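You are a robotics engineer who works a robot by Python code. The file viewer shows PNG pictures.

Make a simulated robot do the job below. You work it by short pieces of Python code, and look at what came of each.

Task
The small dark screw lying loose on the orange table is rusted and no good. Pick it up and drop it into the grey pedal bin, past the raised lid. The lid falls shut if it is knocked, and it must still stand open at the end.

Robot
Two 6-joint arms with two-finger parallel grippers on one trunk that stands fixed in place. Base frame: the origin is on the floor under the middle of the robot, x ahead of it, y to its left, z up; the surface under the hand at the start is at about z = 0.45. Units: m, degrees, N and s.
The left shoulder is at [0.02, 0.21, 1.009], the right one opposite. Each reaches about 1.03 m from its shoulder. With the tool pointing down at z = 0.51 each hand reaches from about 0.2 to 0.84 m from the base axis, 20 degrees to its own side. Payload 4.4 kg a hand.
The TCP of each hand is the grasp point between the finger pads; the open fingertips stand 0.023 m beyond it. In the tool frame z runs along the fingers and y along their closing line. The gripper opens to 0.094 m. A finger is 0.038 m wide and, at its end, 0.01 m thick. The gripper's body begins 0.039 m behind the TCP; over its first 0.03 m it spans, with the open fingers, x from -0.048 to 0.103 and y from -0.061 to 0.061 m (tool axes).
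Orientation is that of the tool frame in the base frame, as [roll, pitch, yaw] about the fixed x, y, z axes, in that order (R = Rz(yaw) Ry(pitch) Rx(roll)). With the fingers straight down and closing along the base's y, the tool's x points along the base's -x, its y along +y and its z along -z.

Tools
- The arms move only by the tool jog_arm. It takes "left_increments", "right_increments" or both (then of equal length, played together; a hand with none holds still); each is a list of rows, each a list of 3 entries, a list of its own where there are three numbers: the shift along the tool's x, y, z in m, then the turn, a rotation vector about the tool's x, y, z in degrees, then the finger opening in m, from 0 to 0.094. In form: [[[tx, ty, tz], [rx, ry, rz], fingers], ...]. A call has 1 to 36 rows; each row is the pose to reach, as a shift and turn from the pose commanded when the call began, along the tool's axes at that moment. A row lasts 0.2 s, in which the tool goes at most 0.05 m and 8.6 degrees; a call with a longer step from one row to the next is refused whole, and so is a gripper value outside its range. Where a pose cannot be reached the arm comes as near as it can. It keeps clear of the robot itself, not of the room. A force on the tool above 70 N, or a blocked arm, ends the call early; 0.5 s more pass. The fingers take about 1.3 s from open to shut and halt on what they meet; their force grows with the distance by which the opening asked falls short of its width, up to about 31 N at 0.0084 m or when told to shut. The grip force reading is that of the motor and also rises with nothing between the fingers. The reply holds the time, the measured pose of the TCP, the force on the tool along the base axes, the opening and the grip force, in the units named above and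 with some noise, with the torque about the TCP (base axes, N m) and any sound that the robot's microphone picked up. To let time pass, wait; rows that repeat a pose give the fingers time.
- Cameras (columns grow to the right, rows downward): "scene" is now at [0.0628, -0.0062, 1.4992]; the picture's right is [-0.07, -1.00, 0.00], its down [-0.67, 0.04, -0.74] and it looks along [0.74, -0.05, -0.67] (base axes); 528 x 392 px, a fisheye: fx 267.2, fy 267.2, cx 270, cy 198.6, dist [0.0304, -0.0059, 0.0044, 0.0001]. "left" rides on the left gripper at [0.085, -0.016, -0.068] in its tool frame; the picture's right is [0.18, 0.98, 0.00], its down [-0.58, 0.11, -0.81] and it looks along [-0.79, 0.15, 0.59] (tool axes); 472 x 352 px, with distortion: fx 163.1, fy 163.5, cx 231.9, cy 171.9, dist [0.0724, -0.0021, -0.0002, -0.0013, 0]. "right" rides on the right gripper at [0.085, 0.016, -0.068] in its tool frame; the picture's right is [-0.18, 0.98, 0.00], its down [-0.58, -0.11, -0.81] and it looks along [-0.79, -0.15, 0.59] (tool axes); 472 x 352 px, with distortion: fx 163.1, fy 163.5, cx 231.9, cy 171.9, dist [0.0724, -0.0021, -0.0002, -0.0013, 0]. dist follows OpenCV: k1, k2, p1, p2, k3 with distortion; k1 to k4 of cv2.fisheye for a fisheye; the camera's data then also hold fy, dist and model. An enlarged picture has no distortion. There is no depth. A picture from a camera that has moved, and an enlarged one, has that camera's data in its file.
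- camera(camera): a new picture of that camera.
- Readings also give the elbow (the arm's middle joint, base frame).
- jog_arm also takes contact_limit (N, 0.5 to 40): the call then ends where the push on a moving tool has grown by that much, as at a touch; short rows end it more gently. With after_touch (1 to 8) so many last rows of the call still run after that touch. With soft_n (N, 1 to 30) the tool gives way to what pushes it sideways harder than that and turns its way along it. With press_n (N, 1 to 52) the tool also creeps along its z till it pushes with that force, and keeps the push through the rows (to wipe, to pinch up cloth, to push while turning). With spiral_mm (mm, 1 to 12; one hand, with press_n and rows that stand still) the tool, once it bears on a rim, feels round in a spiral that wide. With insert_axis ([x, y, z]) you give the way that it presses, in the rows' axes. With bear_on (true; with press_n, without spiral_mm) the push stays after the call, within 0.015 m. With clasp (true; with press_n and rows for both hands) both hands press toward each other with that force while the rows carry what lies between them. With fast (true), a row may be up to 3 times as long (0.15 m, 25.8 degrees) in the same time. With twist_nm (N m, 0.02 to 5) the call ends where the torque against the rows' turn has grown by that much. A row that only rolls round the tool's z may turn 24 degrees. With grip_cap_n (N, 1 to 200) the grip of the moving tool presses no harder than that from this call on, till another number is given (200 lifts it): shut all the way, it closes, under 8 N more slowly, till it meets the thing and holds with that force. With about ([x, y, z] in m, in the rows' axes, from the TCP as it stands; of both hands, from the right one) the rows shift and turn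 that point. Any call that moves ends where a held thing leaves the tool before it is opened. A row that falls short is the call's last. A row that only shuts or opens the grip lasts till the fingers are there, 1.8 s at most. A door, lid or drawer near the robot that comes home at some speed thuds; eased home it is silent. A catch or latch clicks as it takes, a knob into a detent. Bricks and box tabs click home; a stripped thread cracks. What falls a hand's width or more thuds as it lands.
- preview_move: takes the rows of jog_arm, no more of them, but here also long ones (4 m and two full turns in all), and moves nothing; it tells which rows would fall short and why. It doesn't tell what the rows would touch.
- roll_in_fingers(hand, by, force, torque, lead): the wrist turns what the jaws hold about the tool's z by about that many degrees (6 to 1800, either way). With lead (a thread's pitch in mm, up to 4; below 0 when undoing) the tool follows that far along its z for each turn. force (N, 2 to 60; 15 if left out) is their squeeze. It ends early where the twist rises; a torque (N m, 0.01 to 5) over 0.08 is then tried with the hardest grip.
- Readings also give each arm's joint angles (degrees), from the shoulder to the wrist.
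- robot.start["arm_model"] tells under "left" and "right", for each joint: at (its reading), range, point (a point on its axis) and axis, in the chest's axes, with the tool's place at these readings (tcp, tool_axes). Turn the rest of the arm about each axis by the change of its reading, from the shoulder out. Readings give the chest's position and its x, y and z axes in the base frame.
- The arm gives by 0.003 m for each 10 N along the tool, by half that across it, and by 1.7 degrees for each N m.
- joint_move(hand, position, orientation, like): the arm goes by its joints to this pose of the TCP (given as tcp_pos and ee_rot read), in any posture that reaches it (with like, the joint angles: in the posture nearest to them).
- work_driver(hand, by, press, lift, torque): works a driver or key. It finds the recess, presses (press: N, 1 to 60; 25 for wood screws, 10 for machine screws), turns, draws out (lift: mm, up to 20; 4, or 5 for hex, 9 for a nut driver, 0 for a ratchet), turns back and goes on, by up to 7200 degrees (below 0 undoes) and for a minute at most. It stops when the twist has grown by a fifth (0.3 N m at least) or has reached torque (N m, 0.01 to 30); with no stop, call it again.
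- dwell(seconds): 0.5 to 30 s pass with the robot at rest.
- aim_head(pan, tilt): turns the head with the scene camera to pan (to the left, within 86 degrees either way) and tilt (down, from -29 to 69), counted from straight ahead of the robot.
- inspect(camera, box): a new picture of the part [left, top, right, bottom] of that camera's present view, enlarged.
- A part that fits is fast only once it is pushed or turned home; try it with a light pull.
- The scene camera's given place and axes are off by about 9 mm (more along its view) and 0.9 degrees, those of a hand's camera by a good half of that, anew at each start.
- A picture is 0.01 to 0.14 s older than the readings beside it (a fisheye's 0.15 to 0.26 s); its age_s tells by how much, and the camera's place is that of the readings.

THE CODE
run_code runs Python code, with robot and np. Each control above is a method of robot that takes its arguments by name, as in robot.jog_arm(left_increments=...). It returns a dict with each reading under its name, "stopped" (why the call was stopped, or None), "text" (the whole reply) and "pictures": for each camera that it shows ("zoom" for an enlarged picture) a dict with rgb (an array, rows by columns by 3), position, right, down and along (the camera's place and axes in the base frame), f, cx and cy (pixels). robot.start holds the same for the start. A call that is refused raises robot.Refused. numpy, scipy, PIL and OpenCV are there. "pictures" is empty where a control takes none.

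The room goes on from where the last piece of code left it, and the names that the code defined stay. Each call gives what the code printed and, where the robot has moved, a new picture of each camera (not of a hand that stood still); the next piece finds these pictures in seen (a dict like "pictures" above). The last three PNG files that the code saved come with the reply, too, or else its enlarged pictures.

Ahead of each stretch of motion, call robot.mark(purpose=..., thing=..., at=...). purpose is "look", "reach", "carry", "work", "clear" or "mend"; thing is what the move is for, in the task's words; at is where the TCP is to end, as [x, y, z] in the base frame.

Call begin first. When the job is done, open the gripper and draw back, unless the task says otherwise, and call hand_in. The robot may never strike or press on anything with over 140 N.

Request:
begin()

```text
The code runs in /workdir/runs/start0.
time_s: 0.0
left_tcp_pos: [0.5641, 0.2772, 1.0013]
left_ee_rot: [-180.0, 0.0, -179.9]
left_contact_force: [-0.3, -0.1, -0.6]
left_ft_torque: [-0.01, -0.02, -0.01]
left_gripper_width: 0.094
left_finger_force: 0.1
left_joint angles: [-6.1, 25.1, 0.0, 112.2, -27.2, 48.2, 25.4]
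left_elbow: [0.2515, 0.3241, 1.3995]
right_tcp_pos: [0.5419, -0.6976, 0.9523]
right_ee_rot: [-179.9, 0.0, 180.0]
right_contact_force: [-0.4, -0.5, 0.3]
right_ft_torque: [-0.03, 0.0, -0.01]
right_gripper_width: 0.0941
right_finger_force: 0.1
right_joint angles: [32.8, 34.4, 0.0, 78.4, -19.9, 57.6, -23.5]
right_elbow: [0.2694, -0.4838, 1.294]
chest position: [0.0003, 0.0002, 1.0091]
chest axes: [[1.0, 0.0, 0.0], [0.0, 1.0, 0.0], [0.0, 0.0, 1.0]]
head pan, tilt: [-3.8, 42.2]
at 0 s; pictures: scene, right, left
```

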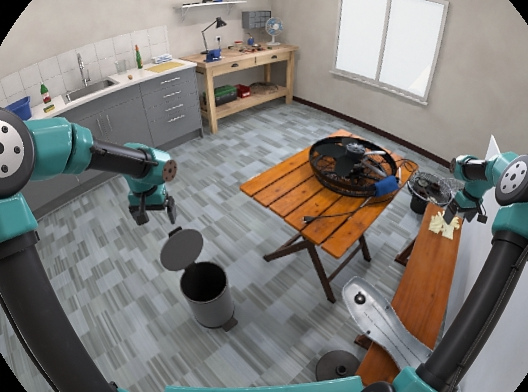

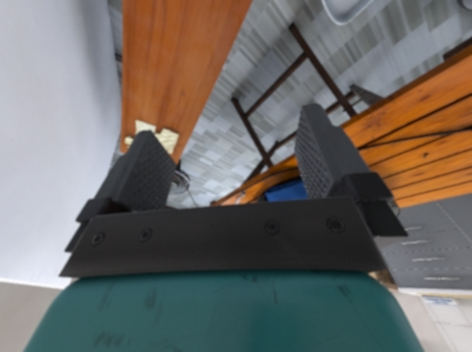

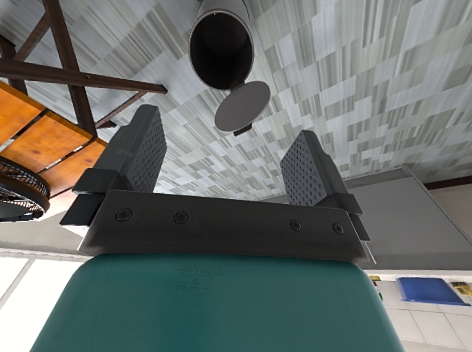

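```python
from PIL import Image
import json
print(robot.start.keys())
print(robot.start["arm_model"])
for k,v in robot.start['pictures'].items():
    print(k, {a:b for a,b in v.items() if a!='rgb'})
z1=robot.inspect(camera="scene", box=[230,120,430,270])
z2=robot.inspect(camera="scene", box=[140,215,280,340])
print({a:b for a,b in z1['pictures']['zoom'].items() if a!='rgb'}, z1['pictures']['zoom']['rgb'].shape)
```

```text
dict_keys(['stopped', 'text', 'time_s', 'left_tcp_pos', 'left_ee_rot', 'left_contact_force', 'left_ft_torque', 'left_gripper_width', 'left_finger_force', 'left_joint angles', 'left_elbow', 'right_tcp_pos', 'right_ee_rot', 'right_contact_force', 'right_ft_torque', 'right_gripper_width', 'right_finger_force', 'right_joint angles', 'right_elbow', 'chest position', 'chest axes', 'head pan, tilt', 'pictures', 'arm_model'])
{'left': {'at': [-6.07, 25.12, 0.0, 112.24, -27.22, 48.2, 25.38], 'range': [[-129.0, 129.0], [-84.0, 118.0], [0.0, 0.0], [2.0, 147.0], [-164.0, 164.0], [-115.0, 115.0], [-172.0, 172.0]], 'point': [[0.02, 0.1484, -0.1677], [0.02, 0.2096, 0.0], [0.0792, 0.2473, 0.1215], [0.2543, 0.3254, 0.3899], [0.3642, 0.2941, 0.3381], [0.5641, 0.2774, 0.1702], [0.5641, 0.2774, 0.1002]], 'axis': [[0.0, 0.3429, 0.9394], [0.1058, 0.9341, -0.341], [0.0, 0.0, 0.0], [0.1058, 0.9341, -0.341], [-0.6736, 0.3196, 0.6665], [0.4287, 0.9035, 0.0], [0.0, 0.0, 1.0]], 'slides': [False, False, False, False, False, False, False], 'tcp': [0.5641, 0.2774, -0.0068], 'tool_axes': [[-1.0, 0.0, 0.0], [0.0, 1.0, 0.0], [0.0, 0.0, -1.0]]}, 'right': {'at': [32.84, 34.38, 0.0, 78.41, -19.95, 57.64, -23.49], 'range': [[-129.0, 129.0], [-84.0, 118.0], [0.0, 0.0], [2.0, 147.0], [-164.0, 164.0], [-115.0, 115.0], [-172.0, 172.0]], 'point': [[0.02, -0.1484, -0.1677], [0.02, -0.2096, 0.0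], [0.0866, -0.2897, 0.094], [0.2703, -0.4857, 0.2854], [0.3755, -0.5467, 0.2545], [0.5424, -0.6963, 0.1197], [0.5424, -0.6963, 0.0497]], 'axis': [[0.0, 0.3429, -0.9394], [0.5422, 0.7893, 0.2881], [0.0, 0.0, 0.0], [0.5422, 0.7893, 0.2881], [0.7746, -0.3367, -0.5353], [0.3987, 0.9171, -0.0001], [-0.0001, 0.0, -1.0]], 'slides': [False, False, False, False, False, False, False], 'tcp': [0.5424, -0.6963, -0.0573], 'tool_axes': [[-1.0, 0.0, 0.0001], [0.0, 1.0, 0.0], [-0.0001, 0.0, -1.0]]}}
scene {'position': array([ 0.0628, -0.0062,  1.4992]), 'right': array([-0.0668, -0.9978,  0.    ]), 'down': array([-0.6697,  0.0448, -0.7413]), 'along': array([ 0.7397, -0.0495, -0.6712]), 'f': 267.2, 'cx': 270.0, 'cy': 198.6, 'fy': 267.2, 'dist': array([ 0.0304, -0.0059,  0.0044,  0.0001]), 'model': 'fisheye', 'age_s': 0.168}
right {'position': array([ 0.4563, -0.6801,  1.0194]), 'right': array([ 1.823e-01,  9.832e-01, -2.000e-04]), 'down': array([ 0.5822, -0.1079,  0.806 ]), 'along': array([ 0.7924, -0.1471, -0.5921]), 'f': 163.1, 'cx': 231.9, 'cy': 171.9, 'fy': 163.5, 'dist': array([ 0.0724, -0.0021, -0.0002, -0.0013,  0.    ]), 'model': 'radial', 'age_s': 0.032}
left {'position': array([0.4792, 0.2603, 1.0701]), 'right': array([-1.850e-01,  9.827e-01,  6.000e-04]), 'down': array([0.5818, 0.1091, 0.806 ]), 'along': array([ 0.792 ,  0.1494, -0.592 ]), 'f': 163.1, 'cx': 231.9, 'cy': 171.9, 'fy': 163.5, 'dist': array([ 0.0724, -0.0021, -0.0002, -0.0013,  0.    ]), 'model': 'radial', 'age_s': 0.048}
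{'position': array([ 0.0628, -0.0062,  1.4992]), 'right': array([-0.0668, -0.9978,  0.    ]), 'down': array([-0.6697,  0.0448, -0.7413]), 'along': array([ 0.7397, -0.0495, -0.6712]), 'f': 621.4, 'cx': 95.9, 'cy': 274.1, 'age_s': 0.168} (528, 528, 3)
at 0 s; pictures: 002_zoom.png, 003_zoom.png
```

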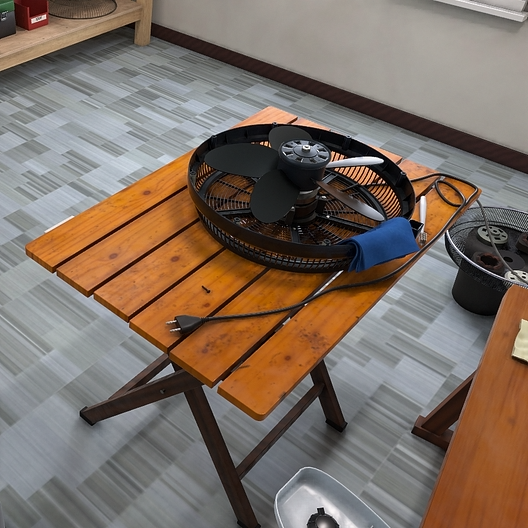

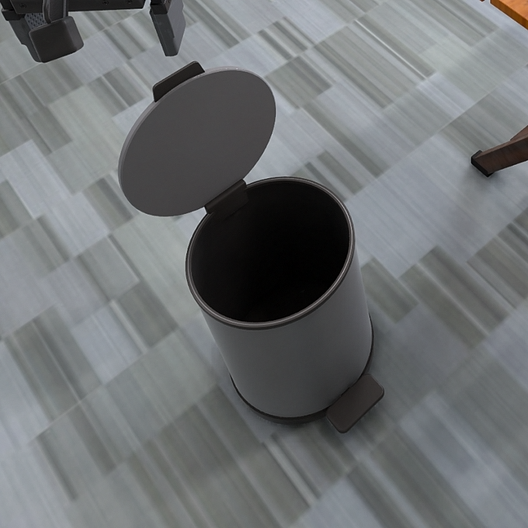

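```python
z3=robot.inspect(camera="scene", box=[285,185,335,235])
z4=robot.inspect(camera="scene", box=[240,155,340,255])
z5=robot.inspect(camera="scene", box=[320,125,420,225])
for z in (z3,z4,z5): print({a:b for a,b in z['pictures']['zoom'].items() if a!='rgb'})
```

```text
{'position': array([ 0.0628, -0.0062,  1.4992]), 'right': array([-0.0668, -0.9978,  0.    ]), 'down': array([-0.6697,  0.0448, -0.7413]), 'along': array([ 0.7397, -0.0495, -0.6712]), 'f': 1969.7, 'cx': -37.1, 'cy': 177.3, 'age_s': 0.168}
{'position': array([ 0.0628, -0.0062,  1.4992]), 'right': array([-0.0668, -0.9978,  0.    ]), 'down': array([-0.6697,  0.0448, -0.7413]), 'along': array([ 0.7397, -0.0495, -0.6712]), 'f': 1365.5, 'cx': 156.6, 'cy': 229.2, 'age_s': 0.168}
{'position': array([ 0.0628, -0.0062,  1.4992]), 'right': array([-0.0668, -0.9978,  0.    ]), 'down': array([-0.6697,  0.0448, -0.7413]), 'along': array([ 0.7397, -0.0495, -0.6712]), 'f': 1175.2, 'cx': -223.2, 'cy': 383.4, 'age_s': 0.168}
at 0 s; pictures: 004_zoom.png, 005_zoom.png, 006_zoom.png
```

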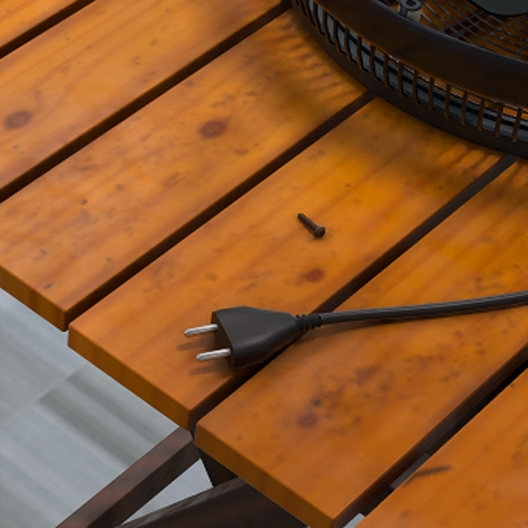

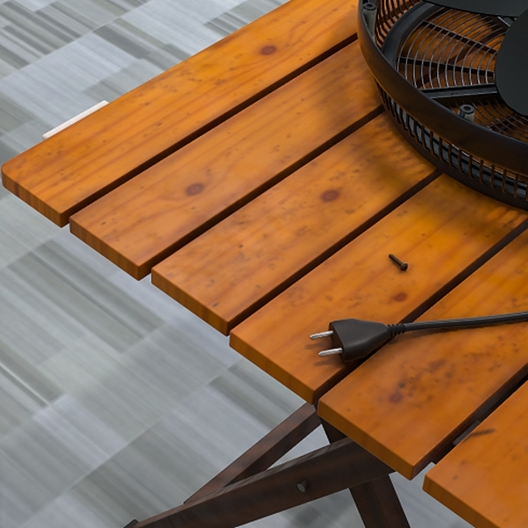

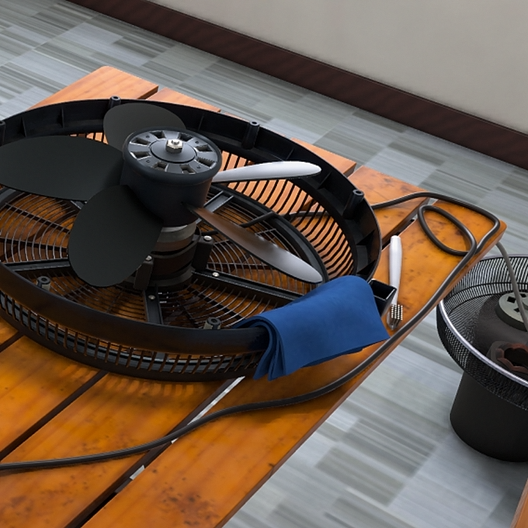

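```python
import cv2
def ray(p,u,v):
    m=p.get('model')
    K=np.array([[p['f'],0,p['cx']],[0,p.get('fy',p['f']),p['cy']],[0,0,1.]])
    pt=np.array([[[u,v]]],float)
    if m=='fisheye':
        x,y=cv2.fisheye.undistortPoints(pt,K,np.array(p['dist'],float))[0,0]
    elif m=='radial':
        x,y=cv2.undistortPointsIter(pt,K,np.array(p['dist'],float),None,None,(3,100,1e-9))[0,0]
    else:
        x,y=(u-p['cx'])/p['f'],(v-p['cy'])/p['f']
    d=np.array(p['along'])+x*np.array(p['right'])+y*np.array(p['down'])
    return np.array(p['position']),d/np.linalg.norm(d)
def onz(p,u,v,z):
    o,d=ray(p,u,v); return o+d*(z-o[2])/d[2]
def tri(rs):
    A=np.zeros((3,3));b=np.zeros(3)
    for o,d in rs:
        M=np.eye(3)-np.outer(d,d);A+=M;b+=M@o
    x=np.linalg.solve(A,b)
    return x,[np.linalg.norm(np.cross(x-o,d)) for o,d in rs]
def proj(p,X):
    X=np.array(X,float)-p['position']
    c=np.array([X@p['right'],X@p['down'],X@p['along']])
    K=np.array([[p['f'],0,p['cx']],[0,p.get('fy',p['f']),p['cy']],[0,0,1.]])
    m=p.get('model')
    if m=='fisheye':
        return cv2.fisheye.projectPoints(c.reshape(1,1,3),np.zeros(3),np.zeros(3),K,np.array(p['dist'],float))[0].ravel()
    if m=='radial':
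        return cv2.projectPoints(c.reshape(1,1,3),np.zeros(3),np.zeros(3),K,np.array(p['dist'],float))[0].ravel()
    return np.array([p['cx']+p['f']*c[0]/c[2],p['cy']+p['f']*c[1]/c[2]])
Z=lambda z:z['pictures']['zoom']
for h in (0.65,0.7,0.75): print(h,onz(Z(z3),311,225,h))
l1=robot.inspect(camera="left", box=[0,60,170,230])
l2=robot.inspect(camera="left", box=[160,0,300,140])
r1=robot.inspect(camera="right", box=[300,40,472,212])
```

```text
0.65 [ 0.93975567 -0.2831503   0.65      ]
0.7 [ 0.88812145 -0.26684376  0.7       ]
0.75 [ 0.83648722 -0.25053721  0.75      ]
at 0 s; pictures: 007_zoom.png, 008_zoom.png, 009_zoom.png
```

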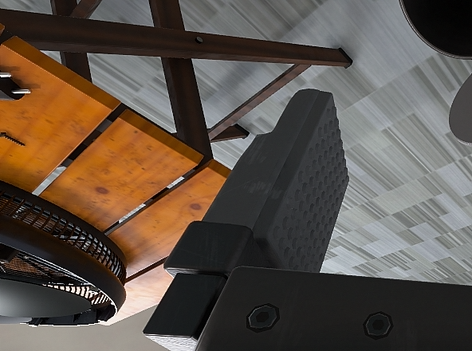

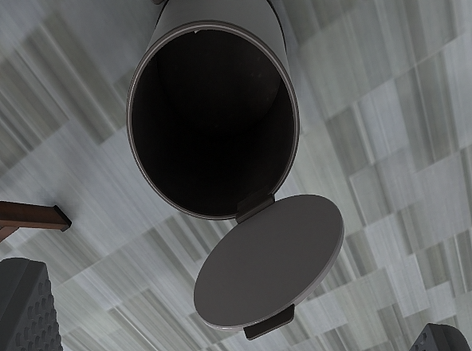

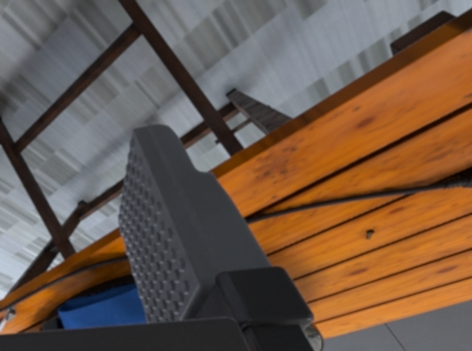

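```python
X,e=tri([ray(Z(z3),311,225),ray(Z(l1),12,138),ray(Z(r1),370,234)]);print(X,e)
S=robot.start['pictures']
pl=proj(S['left'],X);pr=proj(S['right'],X);ps=proj(S['scene'],X);print(pl,pr,ps)
l3=robot.inspect(camera="left", box=[0,int(pl[1])-22,44,int(pl[1])+22])
r3=robot.inspect(camera="right", box=[int(pr[0])-20,int(pr[1])-20,int(pr[0])+20,int(pr[1])+20])
s3=robot.inspect(camera="scene", box=[int(ps[0])-10,int(ps[1])-10,int(ps[0])+10,int(ps[1])+10])
```

```text
[ 0.86653731 -0.262722    0.72333712] [np.float64(0.003475622991784541), np.float64(0.00257847614567667), np.float64(0.003767161844719426)]
[-17.96006423 124.37150416] [426.9151134  153.77673753] [317.44803931 204.55647766]
at 0 s; pictures: 010_zoom.png, 011_zoom.png, 012_zoom.png
```

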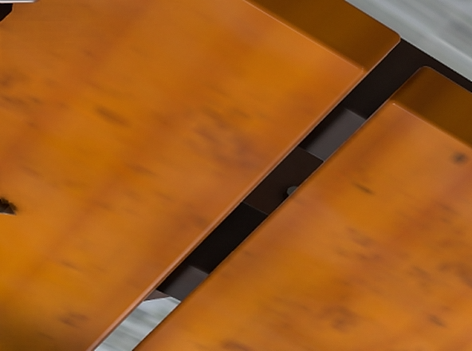

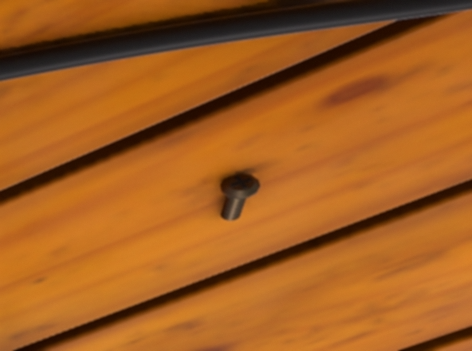

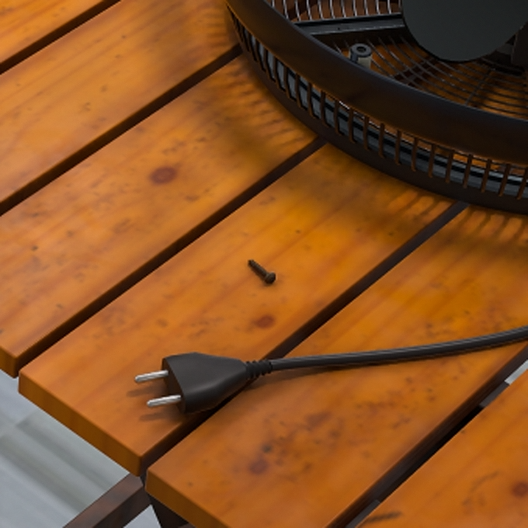

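```python
H,e=tri([ray(Z(s3),269.5,277.5),ray(Z(r3),240,185)]);print('head',H,e)
T,e=tri([ray(Z(s3),250,262),ray(Z(r3),230,217),ray(Z(l1),25,145)]);print('tip',T,e)
T2,e=tri([ray(Z(s3),250,262),ray(Z(r3),230,217)]);print('tip',T2,e)
zt=0.722
a=onz(Z(s3),272,280,zt+.003);b=onz(Z(s3),249,261,zt+.002);print(a,b,np.linalg.norm(a-b),np.degrees(np.arctan2(*(b-a)[[1,0]])))
a=onz(Z(r3),240,185,zt+.004);b=onz(Z(r3),230,217,zt+.002);print(a,b,np.linalg.norm(a-b),np.degrees(np.arctan2(*(b-a)[[1,0]])))
print('knot',tri([ray(Z(s3),262,322),ray(Z(r3),355,92)]))
for n,(u,v) in dict(plug1=(165,357),plug2=(215,353),plug3=(260,362),cord=(400,352),cord2=(520,330),fan1=(325,140),fan2=(400,185),fan3=(465,205),fan0=(245,60)).items():
    print(n,onz(Z(s3),u,v,zt+.005))
# table corner slats
print('slat corner',tri([ray(Z(z4),231,335),ray(Z(l3),364,67)]))
for n,(u,v) in dict(c1=(25,248),c2=(260,415),c3=(480,190),c4=(270,107)).items(): print(n,onz(Z(z1),u,v,zt))
# bin
print('hinge',tri([ray(Z(z2),226,196),ray(Z(l2),256,210)]))
print('lid tab',tri([ray(Z(z2),177,75),ray(Z(l2),271,330)]))
rs=[(187,270),(200,224),(250,184),(290,178),(330,191),(354,235),(345,275),(310,312),(260,327),(215,317),(195,296)]
rl=[(128,120),(140,65),(175,32),(210,22),(255,38),(285,75),(298,125),(285,175),(215,219),(175,207),(142,172)]
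from scipy.optimize import least_squares
def res(q):
    return [np.linalg.norm(onz(Z(z2),u,v,q[2])[:2]-q[:2])-q[3] for u,v in rs]+[np.linalg.norm(onz(Z(l2),u,v,q[2])[:2]-q[:2])-q[3] for u,v in rl]
o=least_squares(res,[.6,.25,.4,.1]);print(o.x,np.round(o.fun,3))
```

```text
head [ 0.86438146 -0.26446293  0.72155505] [np.float64(0.0027568095365889805), np.float64(0.002756809536588991)]
tip [ 0.87719778 -0.25804128  0.72217402] [np.float64(0.003838061127705663), np.float64(0.0041262681508941156), np.float64(0.0020702047916208253)]
tip [ 0.88035829 -0.25656494  0.72025946] [np.float64(0.0035157852257838794), np.float64(0.003515785225783762)]
[ 0.85481445 -0.26327913  0.725     ] [ 0.87230272 -0.25360593  0.724     ] 0.02001024995347386 28.948080869096994
[ 0.86285669 -0.26825531  0.726     ] [ 0.8810225  -0.25873283  0.724     ] 0.02060762388424535 27.663441057008637
knot (array([ 0.8327892 , -0.2541736 ,  0.71770363]), [np.float64(0.00268600539906216), np.float64(0.002686005399062012)])
plug1 [ 0.79689599 -0.19242011  0.727     ]
plug2 [ 0.79807101 -0.22007595  0.727     ]
plug3 [ 0.78973145 -0.24319326  0.727     ]
cord [ 0.79208712 -0.32078951  0.727     ]
cord2 [ 0.80427955 -0.39099377  0.727     ]
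fan1 [ 0.97311741 -0.31998478  0.727     ]
fan2 [ 0.92865723 -0.35536573  0.727     ]
fan3 [ 0.90837636 -0.38916136  0.727     ]
fan0 [ 1.05596605 -0.28645354  0.727     ]
slat corner (array([ 0.7919682 , -0.11310446,  0.7242676 ]), [np.float64(0.00111277318626957), np.float64(0.0011127731862694923)])
c1 [1.00439345 0.06964775 0.722     ]
c2 [ 0.59082603 -0.28663896  0.722     ]
c3 [ 1.13702691 -0.92151775  0.722     ]
c4 [ 1.54696253 -0.56803544  0.722     ]
hinge (array([0.81747869, 0.35020487, 0.37465024]), [np.float64(0.0012478840864630183), np.float64(0.001247884086462961)])
lid tab (array([0.84528362, 0.36952726, 0.62233851]), [np.float64(0.00021207287735945765), np.float64(0.0002120728773596573)])
[0.73264044 0.27157594 0.36418756 0.11887951] [ 0.003  0.003  0.002 -0.001 -0.002 -0.001  0.001  0.002  0.001  0.002
  0.002  0.     0.    -0.002 -0.001 -0.002 -0.004 -0.003 -0.004 -0.
  0.001  0.001]
at 0 s; pictures: none, as the robot has not moved
```

```python
f1=robot.inspect(camera="right", box=[270,90,390,210])
f2=robot.inspect(camera="right", box=[80,110,200,230])
f3=robot.inspect(camera="scene", box=[430,150,510,230])
```

```text
at 0 s; pictures: 013_zoom.png, 014_zoom.png, 015_zoom.png
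```

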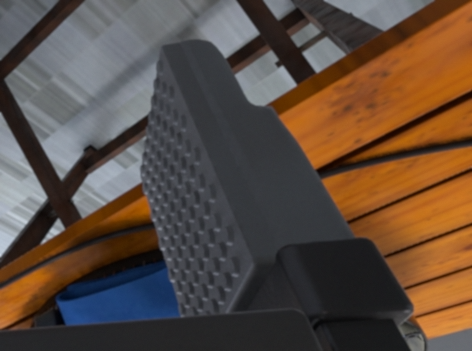

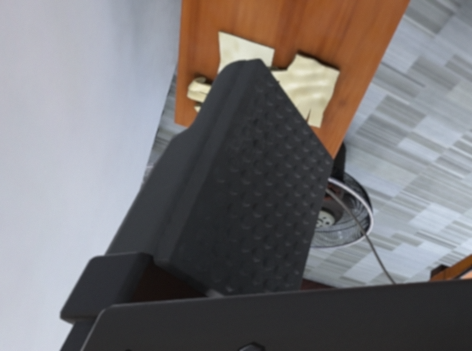

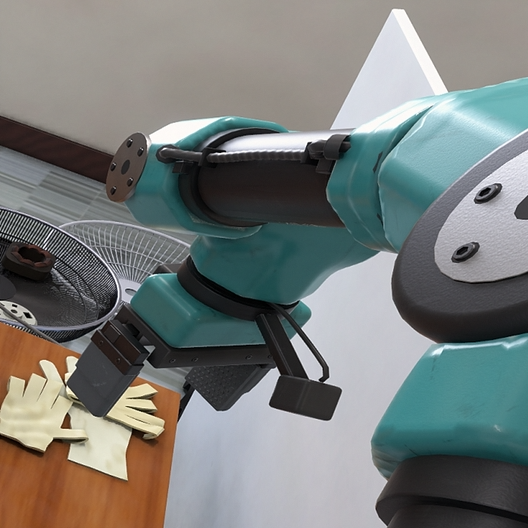

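```python
from scipy.spatial.transform import Rotation as Rot, Slerp
AM=robot.start['arm_model']['right']; CH=np.array(robot.start['chest position'])
def fk(q,allp=False):
    R=np.eye(3);t=np.zeros(3);pts=[]
    for i in range(7):
        p=np.array(AM['point'][i]);a=np.array(AM['axis'][i])
        pts.append(R@p+t+CH)
        if np.linalg.norm(a)<.5: continue
        Ri=Rot.from_rotvec(a/np.linalg.norm(a)*np.radians(q[i]-AM['at'][i])).as_matrix()
        t=t+R@(p-Ri@p);R=R@Ri
    P=R@np.array(AM['tcp'])+t+CH;Rt=R@np.array(AM['tool_axes']).T
    return (P,Rt,pts) if allp else (P,Rt)
def ik(P,R,q0):
    idx=[0,1,3,4,5,6];rg=np.array(AM['range'])[idx]
    def f(x):
        q=np.zeros(7);q[idx]=x;p,r=fk(q)
        return np.r_[(p-P)*10,Rot.from_matrix(r.T@R).as_rotvec()]
    o=least_squares(f,np.clip(np.array(q0)[idx],rg[:,0]+.01,rg[:,1]-.01),bounds=(rg[:,0],rg[:,1]))
    q=np.zeros(7);q[idx]=o.x;return q,np.linalg.norm(o.fun)
def Rtool(az,tilt):
    return (Rot.from_euler('z',az,degrees=True)*Rot.from_euler('y',-tilt,degrees=True)).as_matrix()@np.diag([-1.,1,-1])
for t in (0,4,6,8,10,14):
    R=Rtool(28,t);P=np.array([.868,-.261,.722])-R[:,2]*.023
    q,e=ik(P,R,AM['at']);print(t,q.round(1),round(e,4),fk(q,True)[2][3].round(3))
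for t,tip in ((35,(.72,.255,.45)),(45,(.72,.255,.45)),(45,(.72,.255,.42)),(50,(.72,.255,.43))):
    R=Rtool(34,t);P=np.array(tip)-R[:,2]*.023
    q,e=ik(P,R,AM['at']);print(t,tip,q.round(1),round(e,4),fk(q,True)[2][3].round(3))
# fan's top ring (outer edge) in z1
ring=[(188,175),(195,152),(220,133),(270,124),(330,131),(385,157),(412,187),(415,205),(345,246),(300,245),(250,236),(212,213),(193,192)]
for h in (.78,.80,.82,.84):
    pts=np.array([onz(Z(z1),u,v,h)[:2] for u,v in ring])
    o=least_squares(lambda c:np.linalg.norm(pts-c[:2],axis=1)-c[2],[1.1,-.5,.25]);print(h,o.x.round(3),'gap to screw',np.linalg.norm(o.x[:2]-[.868,-.261])-o.x[2], 'left view resid',[round(np.linalg.norm(onz(Z(l1),u,v,h)[:2]-o.x[:2])-o.x[2],3) for u,v in ((124,295),(110,318),(30,250))])
```

```text
0 [  0.8  89.3   0.   15.3 -21.   74.7 -23.6] 0.0271 [ 0.488 -0.204  0.974]
4 [  1.3  83.1   0.   28.9 -19.9  65.3 -21.9] 0.0 [ 0.489 -0.224  1.02 ]
6 [  1.5  80.6   0.   34.3 -19.6  60.6 -21.4] 0.0 [ 0.488 -0.233  1.038]
8 [  1.7  78.8   0.   38.4 -19.2  56.5 -21.2] 0.0 [ 0.487 -0.24   1.052]
10 [  2.   77.3   0.   41.8 -18.7  52.8 -21.2] 0.0 [ 0.485 -0.246  1.063]
14 [  2.4  74.8   0.   47.4 -17.6  45.9 -21.7] 0.0 [ 0.482 -0.256  1.08 ]
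35 (0.72, 0.255, 0.45) [ -17.6  110.     0.    48.6 -130.4    9.4  107.5] 0.0 [ 0.426 -0.02   0.867]
45 (0.72, 0.255, 0.45) [ -19.1  112.2    0.    30.2  103.4   -4.1 -126.4] 0.0 [ 0.415 -0.008  0.855]
45 (0.72, 0.255, 0.42) [ -15.   118.     0.    23.7  135.3   -2.1 -161.5] 0.0084 [ 0.401 -0.026  0.804]
50 (0.72, 0.255, 0.43) [-24.7 116.2   0.   30.2  37.6  -9.4 -56.2] 0.0 [0.385 0.031 0.838]
0.78 [ 1.125 -0.497  0.228] gap to screw 0.12080492662008091 left view resid [np.float64(-0.017), np.float64(0.002), np.float64(-0.054)]
0.8 [ 1.095 -0.483  0.222] gap to screw 0.09631698322332075 left view resid [np.float64(0.008), np.float64(-0.001), np.float64(-0.019)]
0.82 [ 1.066 -0.47   0.215] gap to screw 0.0722055142877161 left view resid [np.float64(0.035), np.float64(0.004), np.float64(0.017)]
0.84 [ 1.036 -0.456  0.209] gap to screw 0.048604069195559735 left view resid [np.float64(0.064), np.float64(0.018), np.float64(0.053)]
at 0 s; pictures: none, as the robot has not moved
```

```python
def pose(r): return np.array(r['right_tcp_pos']),Rot.from_euler('xyz',r['right_ee_rot'],degrees=True).as_matrix()
def rows_from(P0,R0,seq):
    return [[(R0.T@(P-P0)).tolist(),Rot.from_matrix(R0.T@R).as_rotvec(degrees=True).tolist(),float(w)] for P,R,w in seq]
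def ease(n): 
    s=np.arange(1,n+1)/n; return s*s*(3-2*s)
def bez(C,s):
    C=[np.array(c,float) for c in C]
    while len(C)>1: C=[a*(1-s)+b*s for a,b in zip(C[:-1],C[1:])]
    return C[0]
def path(C,R0,R1,w0,w1,n):
    sl=Slerp([0,1],Rot.from_matrix([R0,R1]))
    return [(bez(C,s),sl(min(s,1)).as_matrix(),w0+(w1-w0)*s) for s in ease(n)]
def show(r):
    for k in ('stopped','time_s','right_tcp_pos','right_ee_rot','right_contact_force','right_ft_torque','right_gripper_width','right_finger_force','right_joint angles'): print(k,r.get(k))
P0,R0=pose(robot.start)
Rg=Rtool(28,7)
screw=np.array([.869,-.261,.723])
Ph=screw-Rg[:,2]*(.023+.06)
seq=path([P0,Ph+np.array([-.04,-.04,.12]),Ph],R0,Rg,.094,.036,18)
rows=rows_from(P0,R0,seq)
print(max(np.linalg.norm(np.diff([P0]+[s[0] for s in seq],axis=0),axis=1)))
pv=robot.preview_move(right_increments=rows);print(pv['text'])
```

```text
0.05504816055703963
every row is in reach
at 0 s; pictures: scene
```

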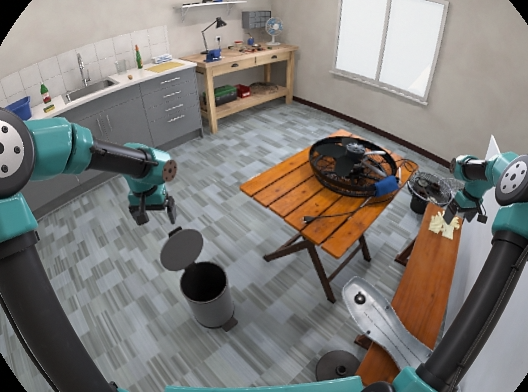

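```python
seq=path([P0,Ph+np.array([-.04,-.04,.12]),Ph],R0,Rg,.094,.036,21)
rows=rows_from(P0,R0,seq)
print(max(np.linalg.norm(np.diff([P0]+[s[0] for s in seq],axis=0),axis=1)))
robot.mark(purpose="reach",thing="small dark screw",at=Ph.tolist())
r=robot.jog_arm(right_increments=rows);show(r);print(Ph)
hv=r
p=r['pictures']['right'];uv=proj(p,screw);print(uv)
h1=robot.inspect(camera="right",box=[int(uv[0])-30,int(uv[1])-30,int(uv[0])+30,int(uv[1])+30])
h2=robot.inspect(camera="right",box=[160,50,320,210])
```

```text
0.04726899800687843
stopped None
time_s 4.5
right_tcp_pos [0.8593, -0.2632, 0.8048]
right_ee_rot [179.6, 7.0, -152.3]
right_contact_force [0.0, -0.2, -1.1]
right_ft_torque [-0.02, -0.02, 0.01]
right_gripper_width 0.0359
right_finger_force 0.1
right_joint angles [0.3, 73.1, 0.0, 42.2, -19.1, 59.8, -20.1]
[ 0.86006885 -0.26574878  0.80538133]
Traceback (most recent call last):
  File "code9", line 8, in <module>
    p=r['pictures']['right'];uv=proj(p,screw);print(uv)
      ~~~~~~~~~~~~~^^^^^^^^^
KeyError: 'right'
at 4 s; pictures: scene, right
```

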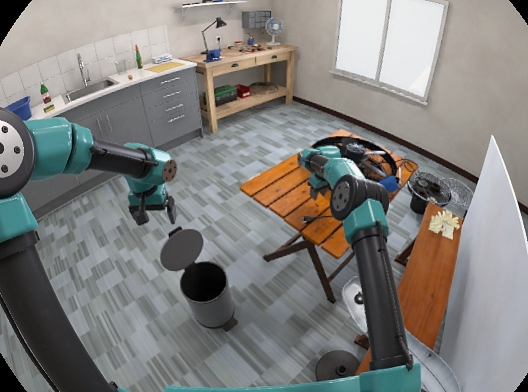

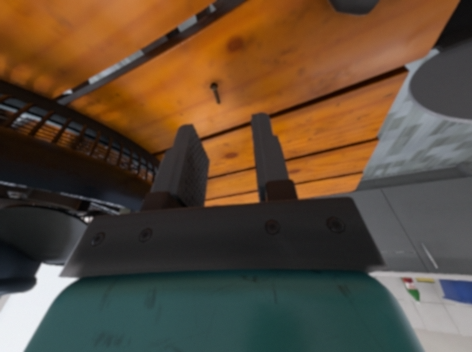

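```python
ph=seen['right'];uv=proj(ph,screw);print(uv)
h1=robot.inspect(camera="right",box=[185,62,245,122])
h2=robot.inspect(camera="right",box=[150,30,310,190])
show(h1)
print({a:b for a,b in Z(h1).items() if a!='rgb'})
h3=robot.inspect(camera="left",box=[0,60,170,230])
```

```text
[229.7439848   98.78967424]
stopped None
time_s None
right_tcp_pos None
right_ee_rot None
right_contact_force None
right_ft_torque None
right_gripper_width None
right_finger_force None
right_joint angles None
{'position': array([ 0.7706, -0.2934,  0.8623]), 'right': array([-0.2957,  0.9549,  0.0278]), 'down': array([0.4787, 0.1228, 0.8694]), 'along': array([ 0.8267,  0.2704, -0.4934]), 'f': 1000.8, 'cx': 337.9, 'cy': 652.1, 'age_s': 0.046}
at 4 s; pictures: 020_zoom.png, 021_zoom.png, 022_zoom.png
```

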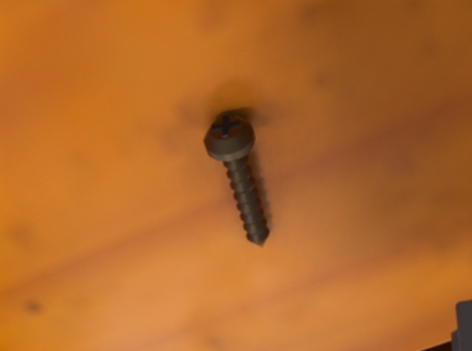

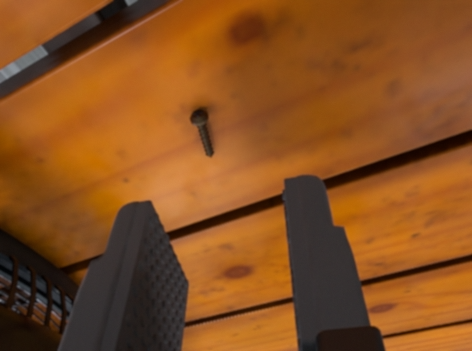

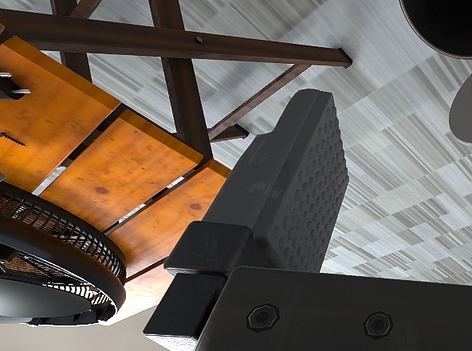

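```python
Pv,Rv=pose(hv)
def corr(p,P,R,dx):
    # camera mount error dx (tool frame): shift, rotvec
    q=dict(p);Rd=R@Rot.from_rotvec(dx[3:]).as_matrix()@R.T
    q['position']=p['position']+R@dx[:3]
    for k in ('right','down','along'): q[k]=Rd@p[k]
    return q
I3=np.eye(3);O=np.zeros(3)
fing=[(Z(h2),Pv,Rv,(1,-.018),(151,201)),(Z(h2),Pv,Rv,(-1,-.018),(188,281)),(Z(h2),Pv,Rv,(1,.018),(284,178)),
      (Z(f1),P0,R0,(1,.047),(162,45)),(Z(f1),P0,R0,(-1,.047),(141,172)),(Z(f2),P0,R0,(1,-.047),(261,59)),(Z(f2),P0,R0,(-1,-.047),(335,162))]
for p,P,R,(sx,y),uv in fing: print(uv,proj(p,P+R@[sx*.019,y,.023]).round(1))
obs=[('R',Z(h1),Pv,Rv,0,(229.5,138)),('R',Z(h1),Pv,Rv,1,(260,246)),('R',Z(h2),Pv,Rv,2,(247,29)),('R',Z(h2),Pv,Rv,3,(237,272)),
     ('R',Z(r3),P0,R0,0,(240,185)),('R',Z(r3),P0,R0,1,(230,218)),('R',Z(r3),P0,R0,2,(355,92)),('R',Z(r1),P0,R0,3,(358,271)),
     ('S',Z(s3),O,I3,0,(269.5,277.5)),('S',Z(s3),O,I3,1,(249,261)),('S',Z(s3),O,I3,2,(262,322)),('S',Z(s3),O,I3,3,(163,175)),
     ('L',Z(l1),O,I3,1,(26,146)),('L',Z(l1),O,I3,3,(102,190))]
def resid(x):
    d={'R':x[:6],'S':x[6:12],'L':x[12:18]};X=x[18:30].reshape(4,3);out=[]
    for p,P,R,(sx,y),uv in fing:
        out+=list((proj(corr(p,P,R,d['R']),P+R@[sx*(.019+x[30]),y+np.sign(y)*x[31],.023])-uv)/p['f']/.005)
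    for c,p,P,R,i,uv in obs:
        out+=list((proj(corr(p,P,R,d[c]),X[i])-uv)/p['f']/.003)
    out+=list(x[:3]/.003)+list(x[3:6]/.006)+list(x[6:9]/.006)+list(x[9:12]/.01)+list(x[12:15]/.003)+list(x[15:18]/.006)+[x[30]/.001,x[31]/.0007]
    return np.array(out)
x0=np.r_[np.zeros(18),.86,-.27,.725,.88,-.26,.722,.83,-.255,.72,.94,-.21,.72,0,0]
o=least_squares(resid,x0,x_scale=.001);print(o.x[:18].reshape(3,6).round(4));print(o.x[18:30].reshape(4,3).round(4),o.x[30:]);print(o.fun.round(1))
print(np.sqrt(np.diag(np.linalg.inv(o.jac.T@o.jac)))[18:30].reshape(4,3).round(4))
cal=o.x.copy();Hd,Tp=cal[18:21],cal[21:24];print(np.degrees(np.arctan2(*(Tp-Hd)[[1,0]])),np.linalg.norm(Tp-Hd), 'head dia',50/1000.8*((Hd-Z(h1)['position'])@Z(h1)['along']))
```

```text
(151, 201) [171.8 203.4]
(188, 281) [204.8 284.6]
(284, 178) [293.5 184.2]
(162, 45) [153.7  61.4]
(141, 172) [134.5 183.2]
(261, 59) [280.7  68.4]
(335, 162) [348.1 165.2]
[[-0.0055  0.0024  0.0019  0.0032  0.0048  0.0042]
 [ 0.0002 -0.0024  0.0011 -0.006  -0.003  -0.005 ]
 [-0.0001 -0.0008  0.0013 -0.0037 -0.0024 -0.0016]]
[[ 0.8622 -0.2747  0.7254]
 [ 0.88   -0.2661  0.7238]
 [ 0.8302 -0.2656  0.7223]
 [ 0.9602 -0.2302  0.7221]] [-0.00060902  0.00125825]
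[ 2.4 -1.9  2.4 -0.2  3.5 -1.4 -2.3  1.5 -1.7  1.4 -2.   1.3 -2.4 -0.5
 -0.1  0.1  0.1  0.1 -0.1  0.1  0.  -0.2  0.1 -0.2 -0.1 -0.1  0.2 -0.4
  0.   0.  -0.   0.1 -0.2 -0.2  0.4  0.   0.  -0.1 -0.1 -0.1 -0.   0.3
 -1.8  0.8  0.6  0.5  0.8  0.7  0.  -0.4  0.2 -0.6 -0.3 -0.5 -0.  -0.3
  0.4 -0.6 -0.4 -0.3 -0.6  1.8]
[[0.0019 0.0006 0.0027]
 [0.0022 0.0007 0.0026]
 [0.0015 0.0007 0.0028]
 [0.0028 0.001  0.0025]]
25.957094027753797 0.01980332909834531 head dia 0.007411396352159721
at 4 s; pictures: none, as the robot has not moved
```

```python
def resid2(x):
    f=resid(x);f[-1]*=.25;return f
o=least_squares(resid2,cal,x_scale=.001);print(o.x[:18].reshape(3,6).round(4));print(o.x[18:30].reshape(4,3).round(4),o.x[30:]);print(o.fun[:14].round(1))
cal=o.x.copy();Hd,Tp=cal[18:21],cal[21:24];print(np.degrees(np.arctan2(*(Tp-Hd)[[1,0]])))
c=robot.camera(camera="right");print(c['text'])
print(ph['position']-Rv@[.085,.016,-.068], S['right']['position']-R0@[.085,.016,-.068], fk(hv['right_joint angles'])[0])
print('head in tool',Rv.T@(Hd-Pv),'tip',Rv.T@(Tp-Pv))
```

```text
[[-0.0046  0.0027  0.0008  0.0036  0.0052  0.0048]
 [ 0.0001 -0.0026  0.0011 -0.0063 -0.0029 -0.0053]
 [-0.0003 -0.001   0.0015 -0.0044 -0.0024 -0.0024]]
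[[ 0.8611 -0.2751  0.7264]
 [ 0.8789 -0.2664  0.7248]
 [ 0.8291 -0.266   0.7233]
 [ 0.9591 -0.2306  0.723 ]] [-0.00041096  0.00181138]
[ 1.9 -1.8  2.  -0.1  4.1 -1.4 -2.4  1.5 -1.6  1.3 -1.9  1.3 -2.3 -0.5]
25.9118809410118
taken
[ 0.85986335 -0.26407014  0.80505653] [ 0.5413     -0.69621866  0.95142803] [ 0.86000838 -0.26408354  0.8056674 ]
head in tool [ 0.01344407 -0.01189037  0.07729703] tip [-0.0060079  -0.01253626  0.08129473]
at 4 s; pictures: none, as the robot has not moved
```

```python
Cs=np.array([S['right'][k] for k in('right','down','along')]).T
Ct=np.diag([-1.,1,-1]).T@Cs
def campose(p):
    R=Rot.from_matrix(np.array([p[k] for k in('right','down','along')]).T@Ct.T).as_matrix()
    return p['position']-R@[.085,.016,-.068],R
fing=[(p,*campose(p),a,uv) for p,P,R,a,uv in fing]
print([campose(Z(z))[0].round(4) for z in (h1,h2,f1,f2,r1,r3)])
o=least_squares(resid2,cal,x_scale=.001);print(o.x[:18].reshape(3,6).round(4));print(o.x[18:30].reshape(4,3).round(4),o.x[30:]);print(o.fun[:14].round(1))
cal=o.x.copy();Hd,Tp=cal[18:21],cal[21:24];print(np.degrees(np.arctan2(*(Tp-Hd)[[1,0]])))
Pv,Rv=campose(Z(h1));print(Pv,Rot.from_matrix(Rv).as_euler('xyz',degrees=True))
print('head in tool',Rv.T@(Hd-Pv),'tip',Rv.T@(Tp-Pv))
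```

```text
[array([ 0.8599, -0.2643,  0.8049]), array([ 0.8599, -0.2643,  0.8049]), array([ 0.5413, -0.6961,  0.9514]), array([ 0.5413, -0.6961,  0.9514]), array([ 0.5413, -0.6961,  0.9514]), array([ 0.5413, -0.6961,  0.9514])]
[[-0.0047  0.0026  0.002   0.002   0.0038  0.0032]
 [ 0.0002 -0.0026  0.0011 -0.0064 -0.0027 -0.0053]
 [-0.0004 -0.0013  0.0015 -0.0047 -0.0021 -0.003 ]]
[[ 0.8603 -0.2748  0.7269]
 [ 0.8779 -0.2662  0.7254]
 [ 0.8287 -0.2658  0.724 ]
 [ 0.9576 -0.2305  0.7235]] [-0.00041238  0.00123828]
[-0.2 -0.5  0.4  1.1  0.5  0.3 -0.2  0.1 -0.1  0.6  0.2 -0.2 -0.5 -1.4]
26.013387818800584
[ 0.85985345 -0.26431806  0.8049148 ] [ 179.64169527    6.90537012 -152.40235363]
head in tool [ 0.01376708 -0.0099887   0.07686487] tip [-0.00541666 -0.01055226  0.08070744]
at 4 s; pictures: none, as the robot has not moved
```

```python
Rg=Rtool(26.5,6.5)
ztab=.7235
mid=(Hd+Tp)/2
tipc=np.array([mid[0],mid[1],ztab+.019*np.sin(np.radians(6.5))])
Pg=tipc-Rg[:,2]*.023;print(Pg)
up=np.array([0,0,1.])
seq=path([Pv,Pg+up*.03,Pg+up*.006],Rv,Rg,.036,.026,10)
seq+=[(Pg+up*(.006-.001*i),Rg,.026) for i in range(1,13)]
robot.mark(purpose="reach",thing="small dark screw",at=Pg.tolist())
r=robot.jog_arm(right_increments=rows_from(Pv,Rv,seq),contact_limit=2.5);show(r);print(r['text'])
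g1=robot.inspect(camera="right",box=[185,90,275,180])
```

```text
[ 0.86678095 -0.2716734   0.74850301]
stopped stopped in row 22 (right hand): the force on the tool changed by as much as was asked; the commanded pose now lies on the row's line, as far along as the tool got
time_s 9.8
right_tcp_pos [0.8677, -0.2729, 0.7458]
right_ee_rot [-179.8, 6.6, -153.3]
right_contact_force [-0.5, 0.6, -0.5]
right_ft_torque [0.02, 0.02, 0.04]
right_gripper_width 0.0268
right_finger_force 0.2
right_joint angles [2.1, 80.7, 0.0, 33.5, -19.4, 60.4, -21.0]
time_s: 9.8
left_tcp_pos: [0.564, 0.2772, 1.0013]
left_ee_rot: [-180.0, 0.0, -179.9]
left_contact_force: [0.1, 0.0, 0.6]
left_ft_torque: [0.0, 0.01, -0.02]
left_gripper_width: 0.094
left_finger_force: 0.0
left_joint angles: [-6.1, 25.1, 0.0, 112.2, -27.2, 48.2, 25.4]
left_elbow: [0.2515, 0.3241, 1.3995]
right_tcp_pos: [0.8677, -0.2729, 0.7458]
right_ee_rot: [-179.8, 6.6, -153.3]
right_contact_force: [-0.5, 0.6, -0.5]
right_ft_torque: [0.02, 0.02, 0.04]
right_gripper_width: 0.0268
right_finger_force: 0.2
right_joint angles: [2.1, 80.7, 0.0, 33.5, -19.4, 60.4, -21.0]
right_elbow: [0.4867, -0.2391, 1.0357]
right joints allow a turn about the tool's z of: [190.0, -150.0]
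chest position: [0.0003, 0.0002, 1.0091]
chest axes: [[1.0, 0.0, 0.0], [0.0, 1.0, 0.0], [0.0, 0.0, 1.0]]
head pan, tilt: [-3.8, 42.2]
stopped in row 22 (right hand): the force on the tool changed by as much as was asked; the commanded pose now lies on the row's line, as far along as the tool got
at 10 s; pictures: scene, right, 025_zoom.png
```

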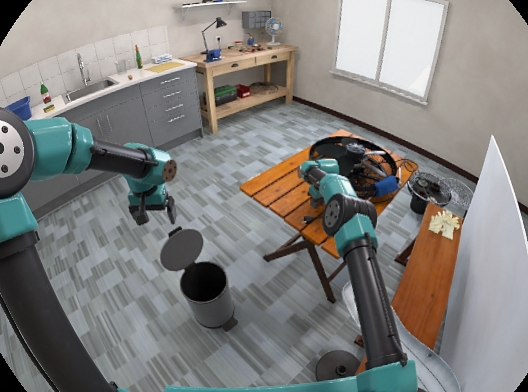

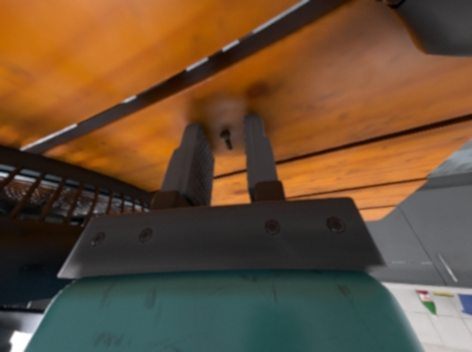

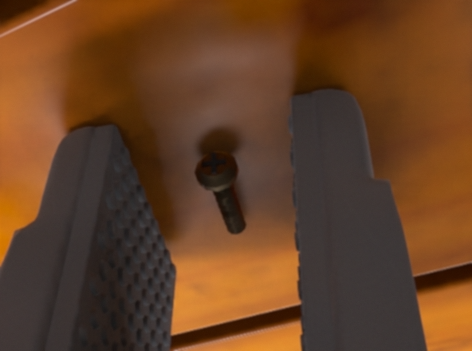

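```python
Pc,Rc=campose(Z(g1));print(Pc)
cg=corr(Z(g1),Pc,Rc,cal[:6]);chh=corr(Z(h1),Pv,Rv,cal[:6])
H2,e=tri([ray(cg,216.5,171),ray(chh,229.5,138)]);print(H2,e,Rc.T@(H2-Pc))
T2,e=tri([ray(cg,237,234),ray(chh,260,246)]);print(T2,e,Rc.T@(T2-Pc))
print('low corner',Pc+Rc@[.019,0,.023])
```

```text
[ 0.86731721 -0.27278589  0.74447273]
[ 0.86433323 -0.27441636  0.72086428] [np.float64(0.00029995552978727153), np.float64(0.0002999555297873629)] [ 0.00607962 -0.00013599  0.02306385]
[ 0.88245335 -0.26560033  0.71959916] [np.float64(0.00032280351547115245), np.float64(0.00032280351547115565)] [-0.01379258 -0.00036591  0.02662818]
low corner [ 0.85278824 -0.28004365  0.71944807]
at 10 s; pictures: none, as the robot has not moved
```

```python
g2=robot.inspect(camera="scene",box=[290,170,345,225])
g3=robot.inspect(camera="left",box=[0,70,150,220])
im=Image.fromarray(Z(g3)['rgb']).crop((0,70,140,260)).resize((560,760),Image.LANCZOS);im.save('l.png')
Image.fromarray(Z(g2)['rgb']).save('s.png')
a=(np.clip((Z(g1)['rgb']/255.)**.6*1.2,0,1)*255).astype('uint8');Image.fromarray(a).resize((944,702),Image.LANCZOS).save('r.png')
print(Z(g1)['f'],fk(r['right_joint angles'])[0],campose(seen['right'])[0])
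```

```text
647.8 [ 0.86802624 -0.27165784  0.74561796] [ 0.86731721 -0.27278589  0.74447273]
at 10 s; pictures: l.png, s.png, r.png
```

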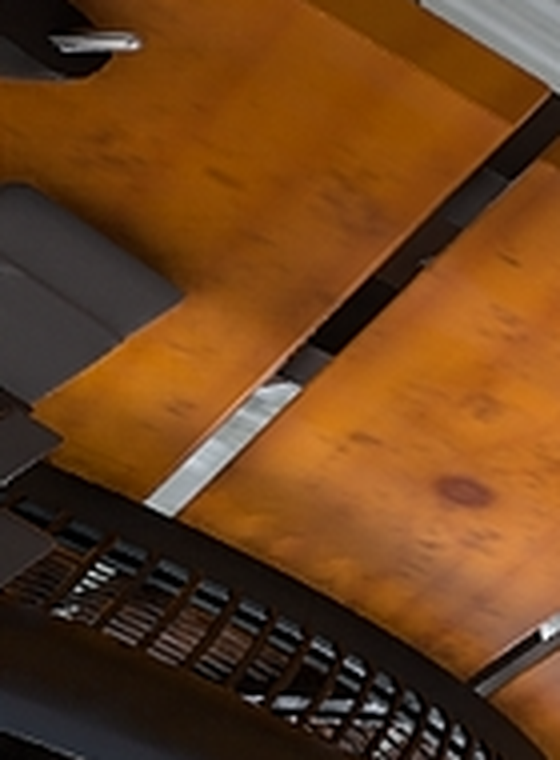

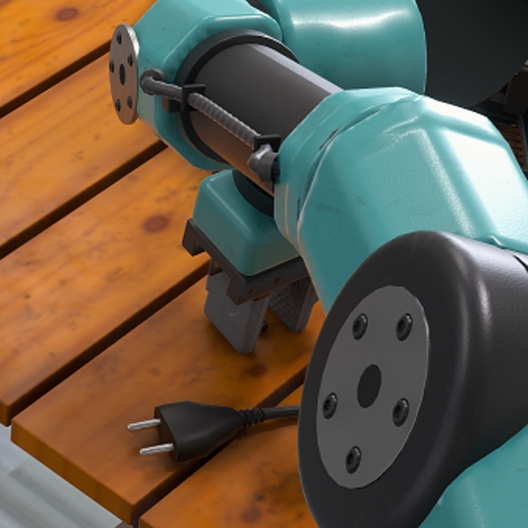

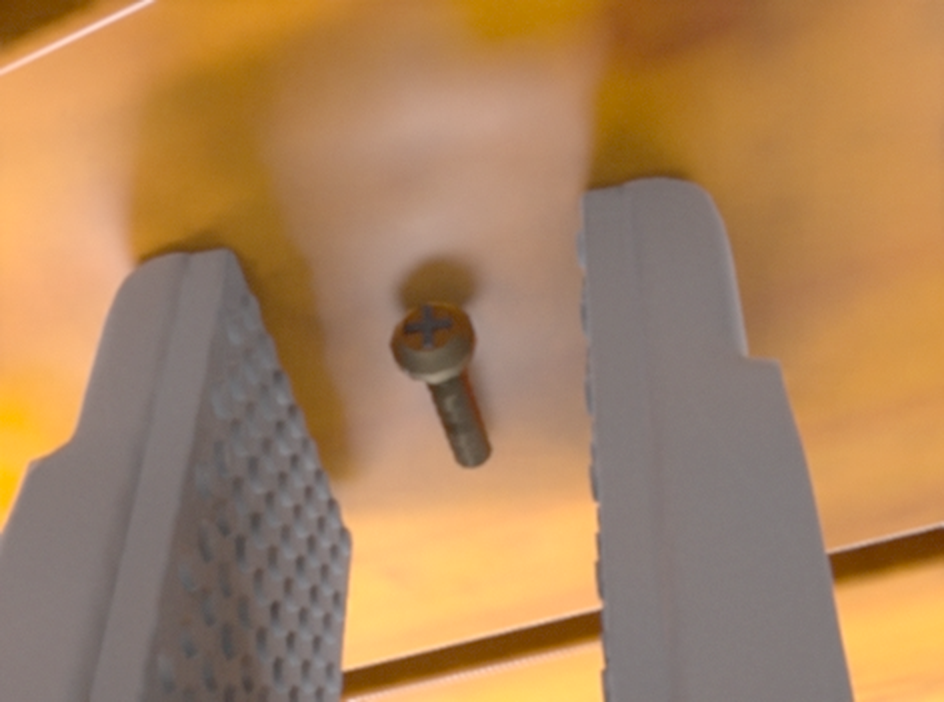

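```python
robot.mark(purpose="reach",thing="small dark screw",at=Pc.tolist())
r=robot.jog_arm(right_increments=[[[0,0,0],[0,0,0],0.0]],grip_cap_n=15);show(r)
g4=robot.inspect(camera="right",box=[185,90,275,180])
```

```text
stopped None
time_s 10.9
right_tcp_pos [0.8686, -0.2727, 0.7444]
right_ee_rot [-179.9, 6.7, -153.3]
right_contact_force [-0.8, 0.8, -0.9]
right_ft_torque [-0.03, 0.01, 0.02]
right_gripper_width 0.0066
right_finger_force 11.8
right_joint angles [2.1, 81.0, 0.0, 32.9, -19.3, 60.7, -21.1]
at 11 s; pictures: scene, right, 030_zoom.png
```

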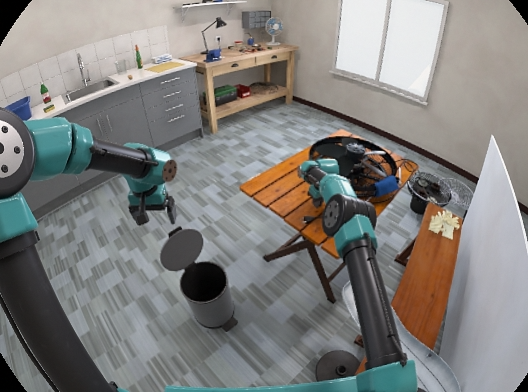

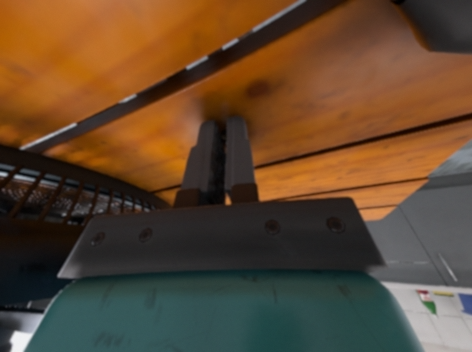

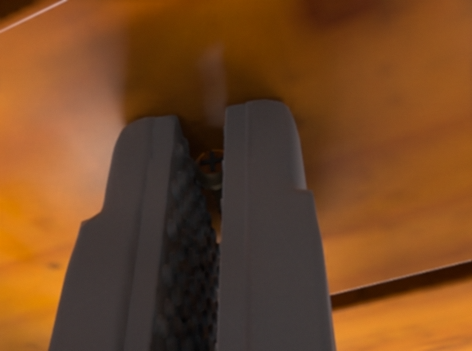

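```python
qn=r['right_joint angles']
for zt_ in (.42,.44,.46):
  for az in (15,25,35):
    for t in (15,20,25,30):
        R=Rtool(az,t);P=np.array([.72,.258,zt_])-R[:,2]*.023
        q,e=ik(P,R,[-15,110,0,35,-60,30,30]);print(zt_,az,t,q.round(0),round(e,3))
```

```text
0.42 15 15 [-27. 118.   0.  31. -54.  24.  56.] 0.231
0.42 15 20 [-27. 118.   0.  32. -62.  22.  63.] 0.161
0.42 15 25 [-26. 118.   0.  34. -72.  21.  73.] 0.096
0.42 15 30 [-24. 118.   0.  36. -86.  20.  85.] 0.042
0.42 25 15 [-27. 118.   0.  30. -49.  23.  42.] 0.223
0.42 25 20 [-26. 118.   0.  32. -55.  20.  48.] 0.149
0.42 25 25 [-26. 118.   0.  33. -64.  18.  56.] 0.077
0.42 25 30 [-24. 118.   0.  35. -77.  16.  68.] 0.01
0.42 35 15 [-27. 118.   0.  29. -44.  22.  28.] 0.225
0.42 35 20 [-26. 118.   0.  30. -47.  20.  31.] 0.152
0.42 35 25 [-26. 118.   0.  32. -52.  16.  36.] 0.08
0.42 35 30 [-25. 118.   0.  33. -59.  13.  42.] 0.009
0.44 15 15 [-29. 118.   0.  26. -44.  29.  47.] 0.168
0.44 15 20 [-28. 118.   0.  28. -50.  27.  53.] 0.095
0.44 15 25 [-28. 118.   0.  30. -58.  26.  60.] 0.026
0.44 15 30 [-25. 115.   0.  40. -84.  22.  84.] 0.0
0.44 25 15 [-28. 118.   0.  26. -39.  29.  33.] 0.16
0.44 25 20 [-28. 118.   0.  27. -43.  26.  37.] 0.084
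0.44 25 25 [-28. 118.   0.  28. -48.  24.  41.] 0.01
0.44 25 30 [-24. 113.   0.  43. -88.  16.  78.] 0.0
0.44 35 15 [-28. 118.   0.  24. -34.  29.  19.] 0.162
0.44 35 20 [-28. 118.   0.  25. -35.  26.  20.] 0.087
0.44 35 25 [-27. 118.   0.  26. -36.  23.  21.] 0.014
0.44 35 30 [-23. 113.   0.  44. -80.  11.  62.] 0.0
0.46 15 15 [-29. 118.   0.  22. -37.  35.  41.] 0.111
0.46 15 20 [-29. 118.   0.  24. -42.  33.  46.] 0.037
0.46 15 25 [-28. 114.   0.  37. -61.  26.  64.] 0.0
0.46 15 30 [-25. 111.   0.  46. -91.  21.  92.] 0.0
0.46 25 15 [-29. 118.   0.  21. -33.  35.  27.] 0.103
0.46 25 20 [-29. 118.   0.  22. -36.  32.  30.] 0.026
0.46 25 25 [-27. 112.   0.  39. -57.  21.  51.] 0.0
0.46 25 30 [-23. 110.   0.  49. -95.  16.  86.] 0.0
0.46 35 15 [-29. 118.   0.  20. -28.  35.  13.] 0.105
0.46 35 20 [-28. 118.   0.  21. -28.  32.  14.] 0.028
0.46 35 25 [-27. 113.   0.  37. -43.  20.  28.] 0.0
0.46 35 30 [-22. 109.   0.  50. -93.  10.  74.] 0.0
at 11 s; pictures: none, as the robot has not moved
```

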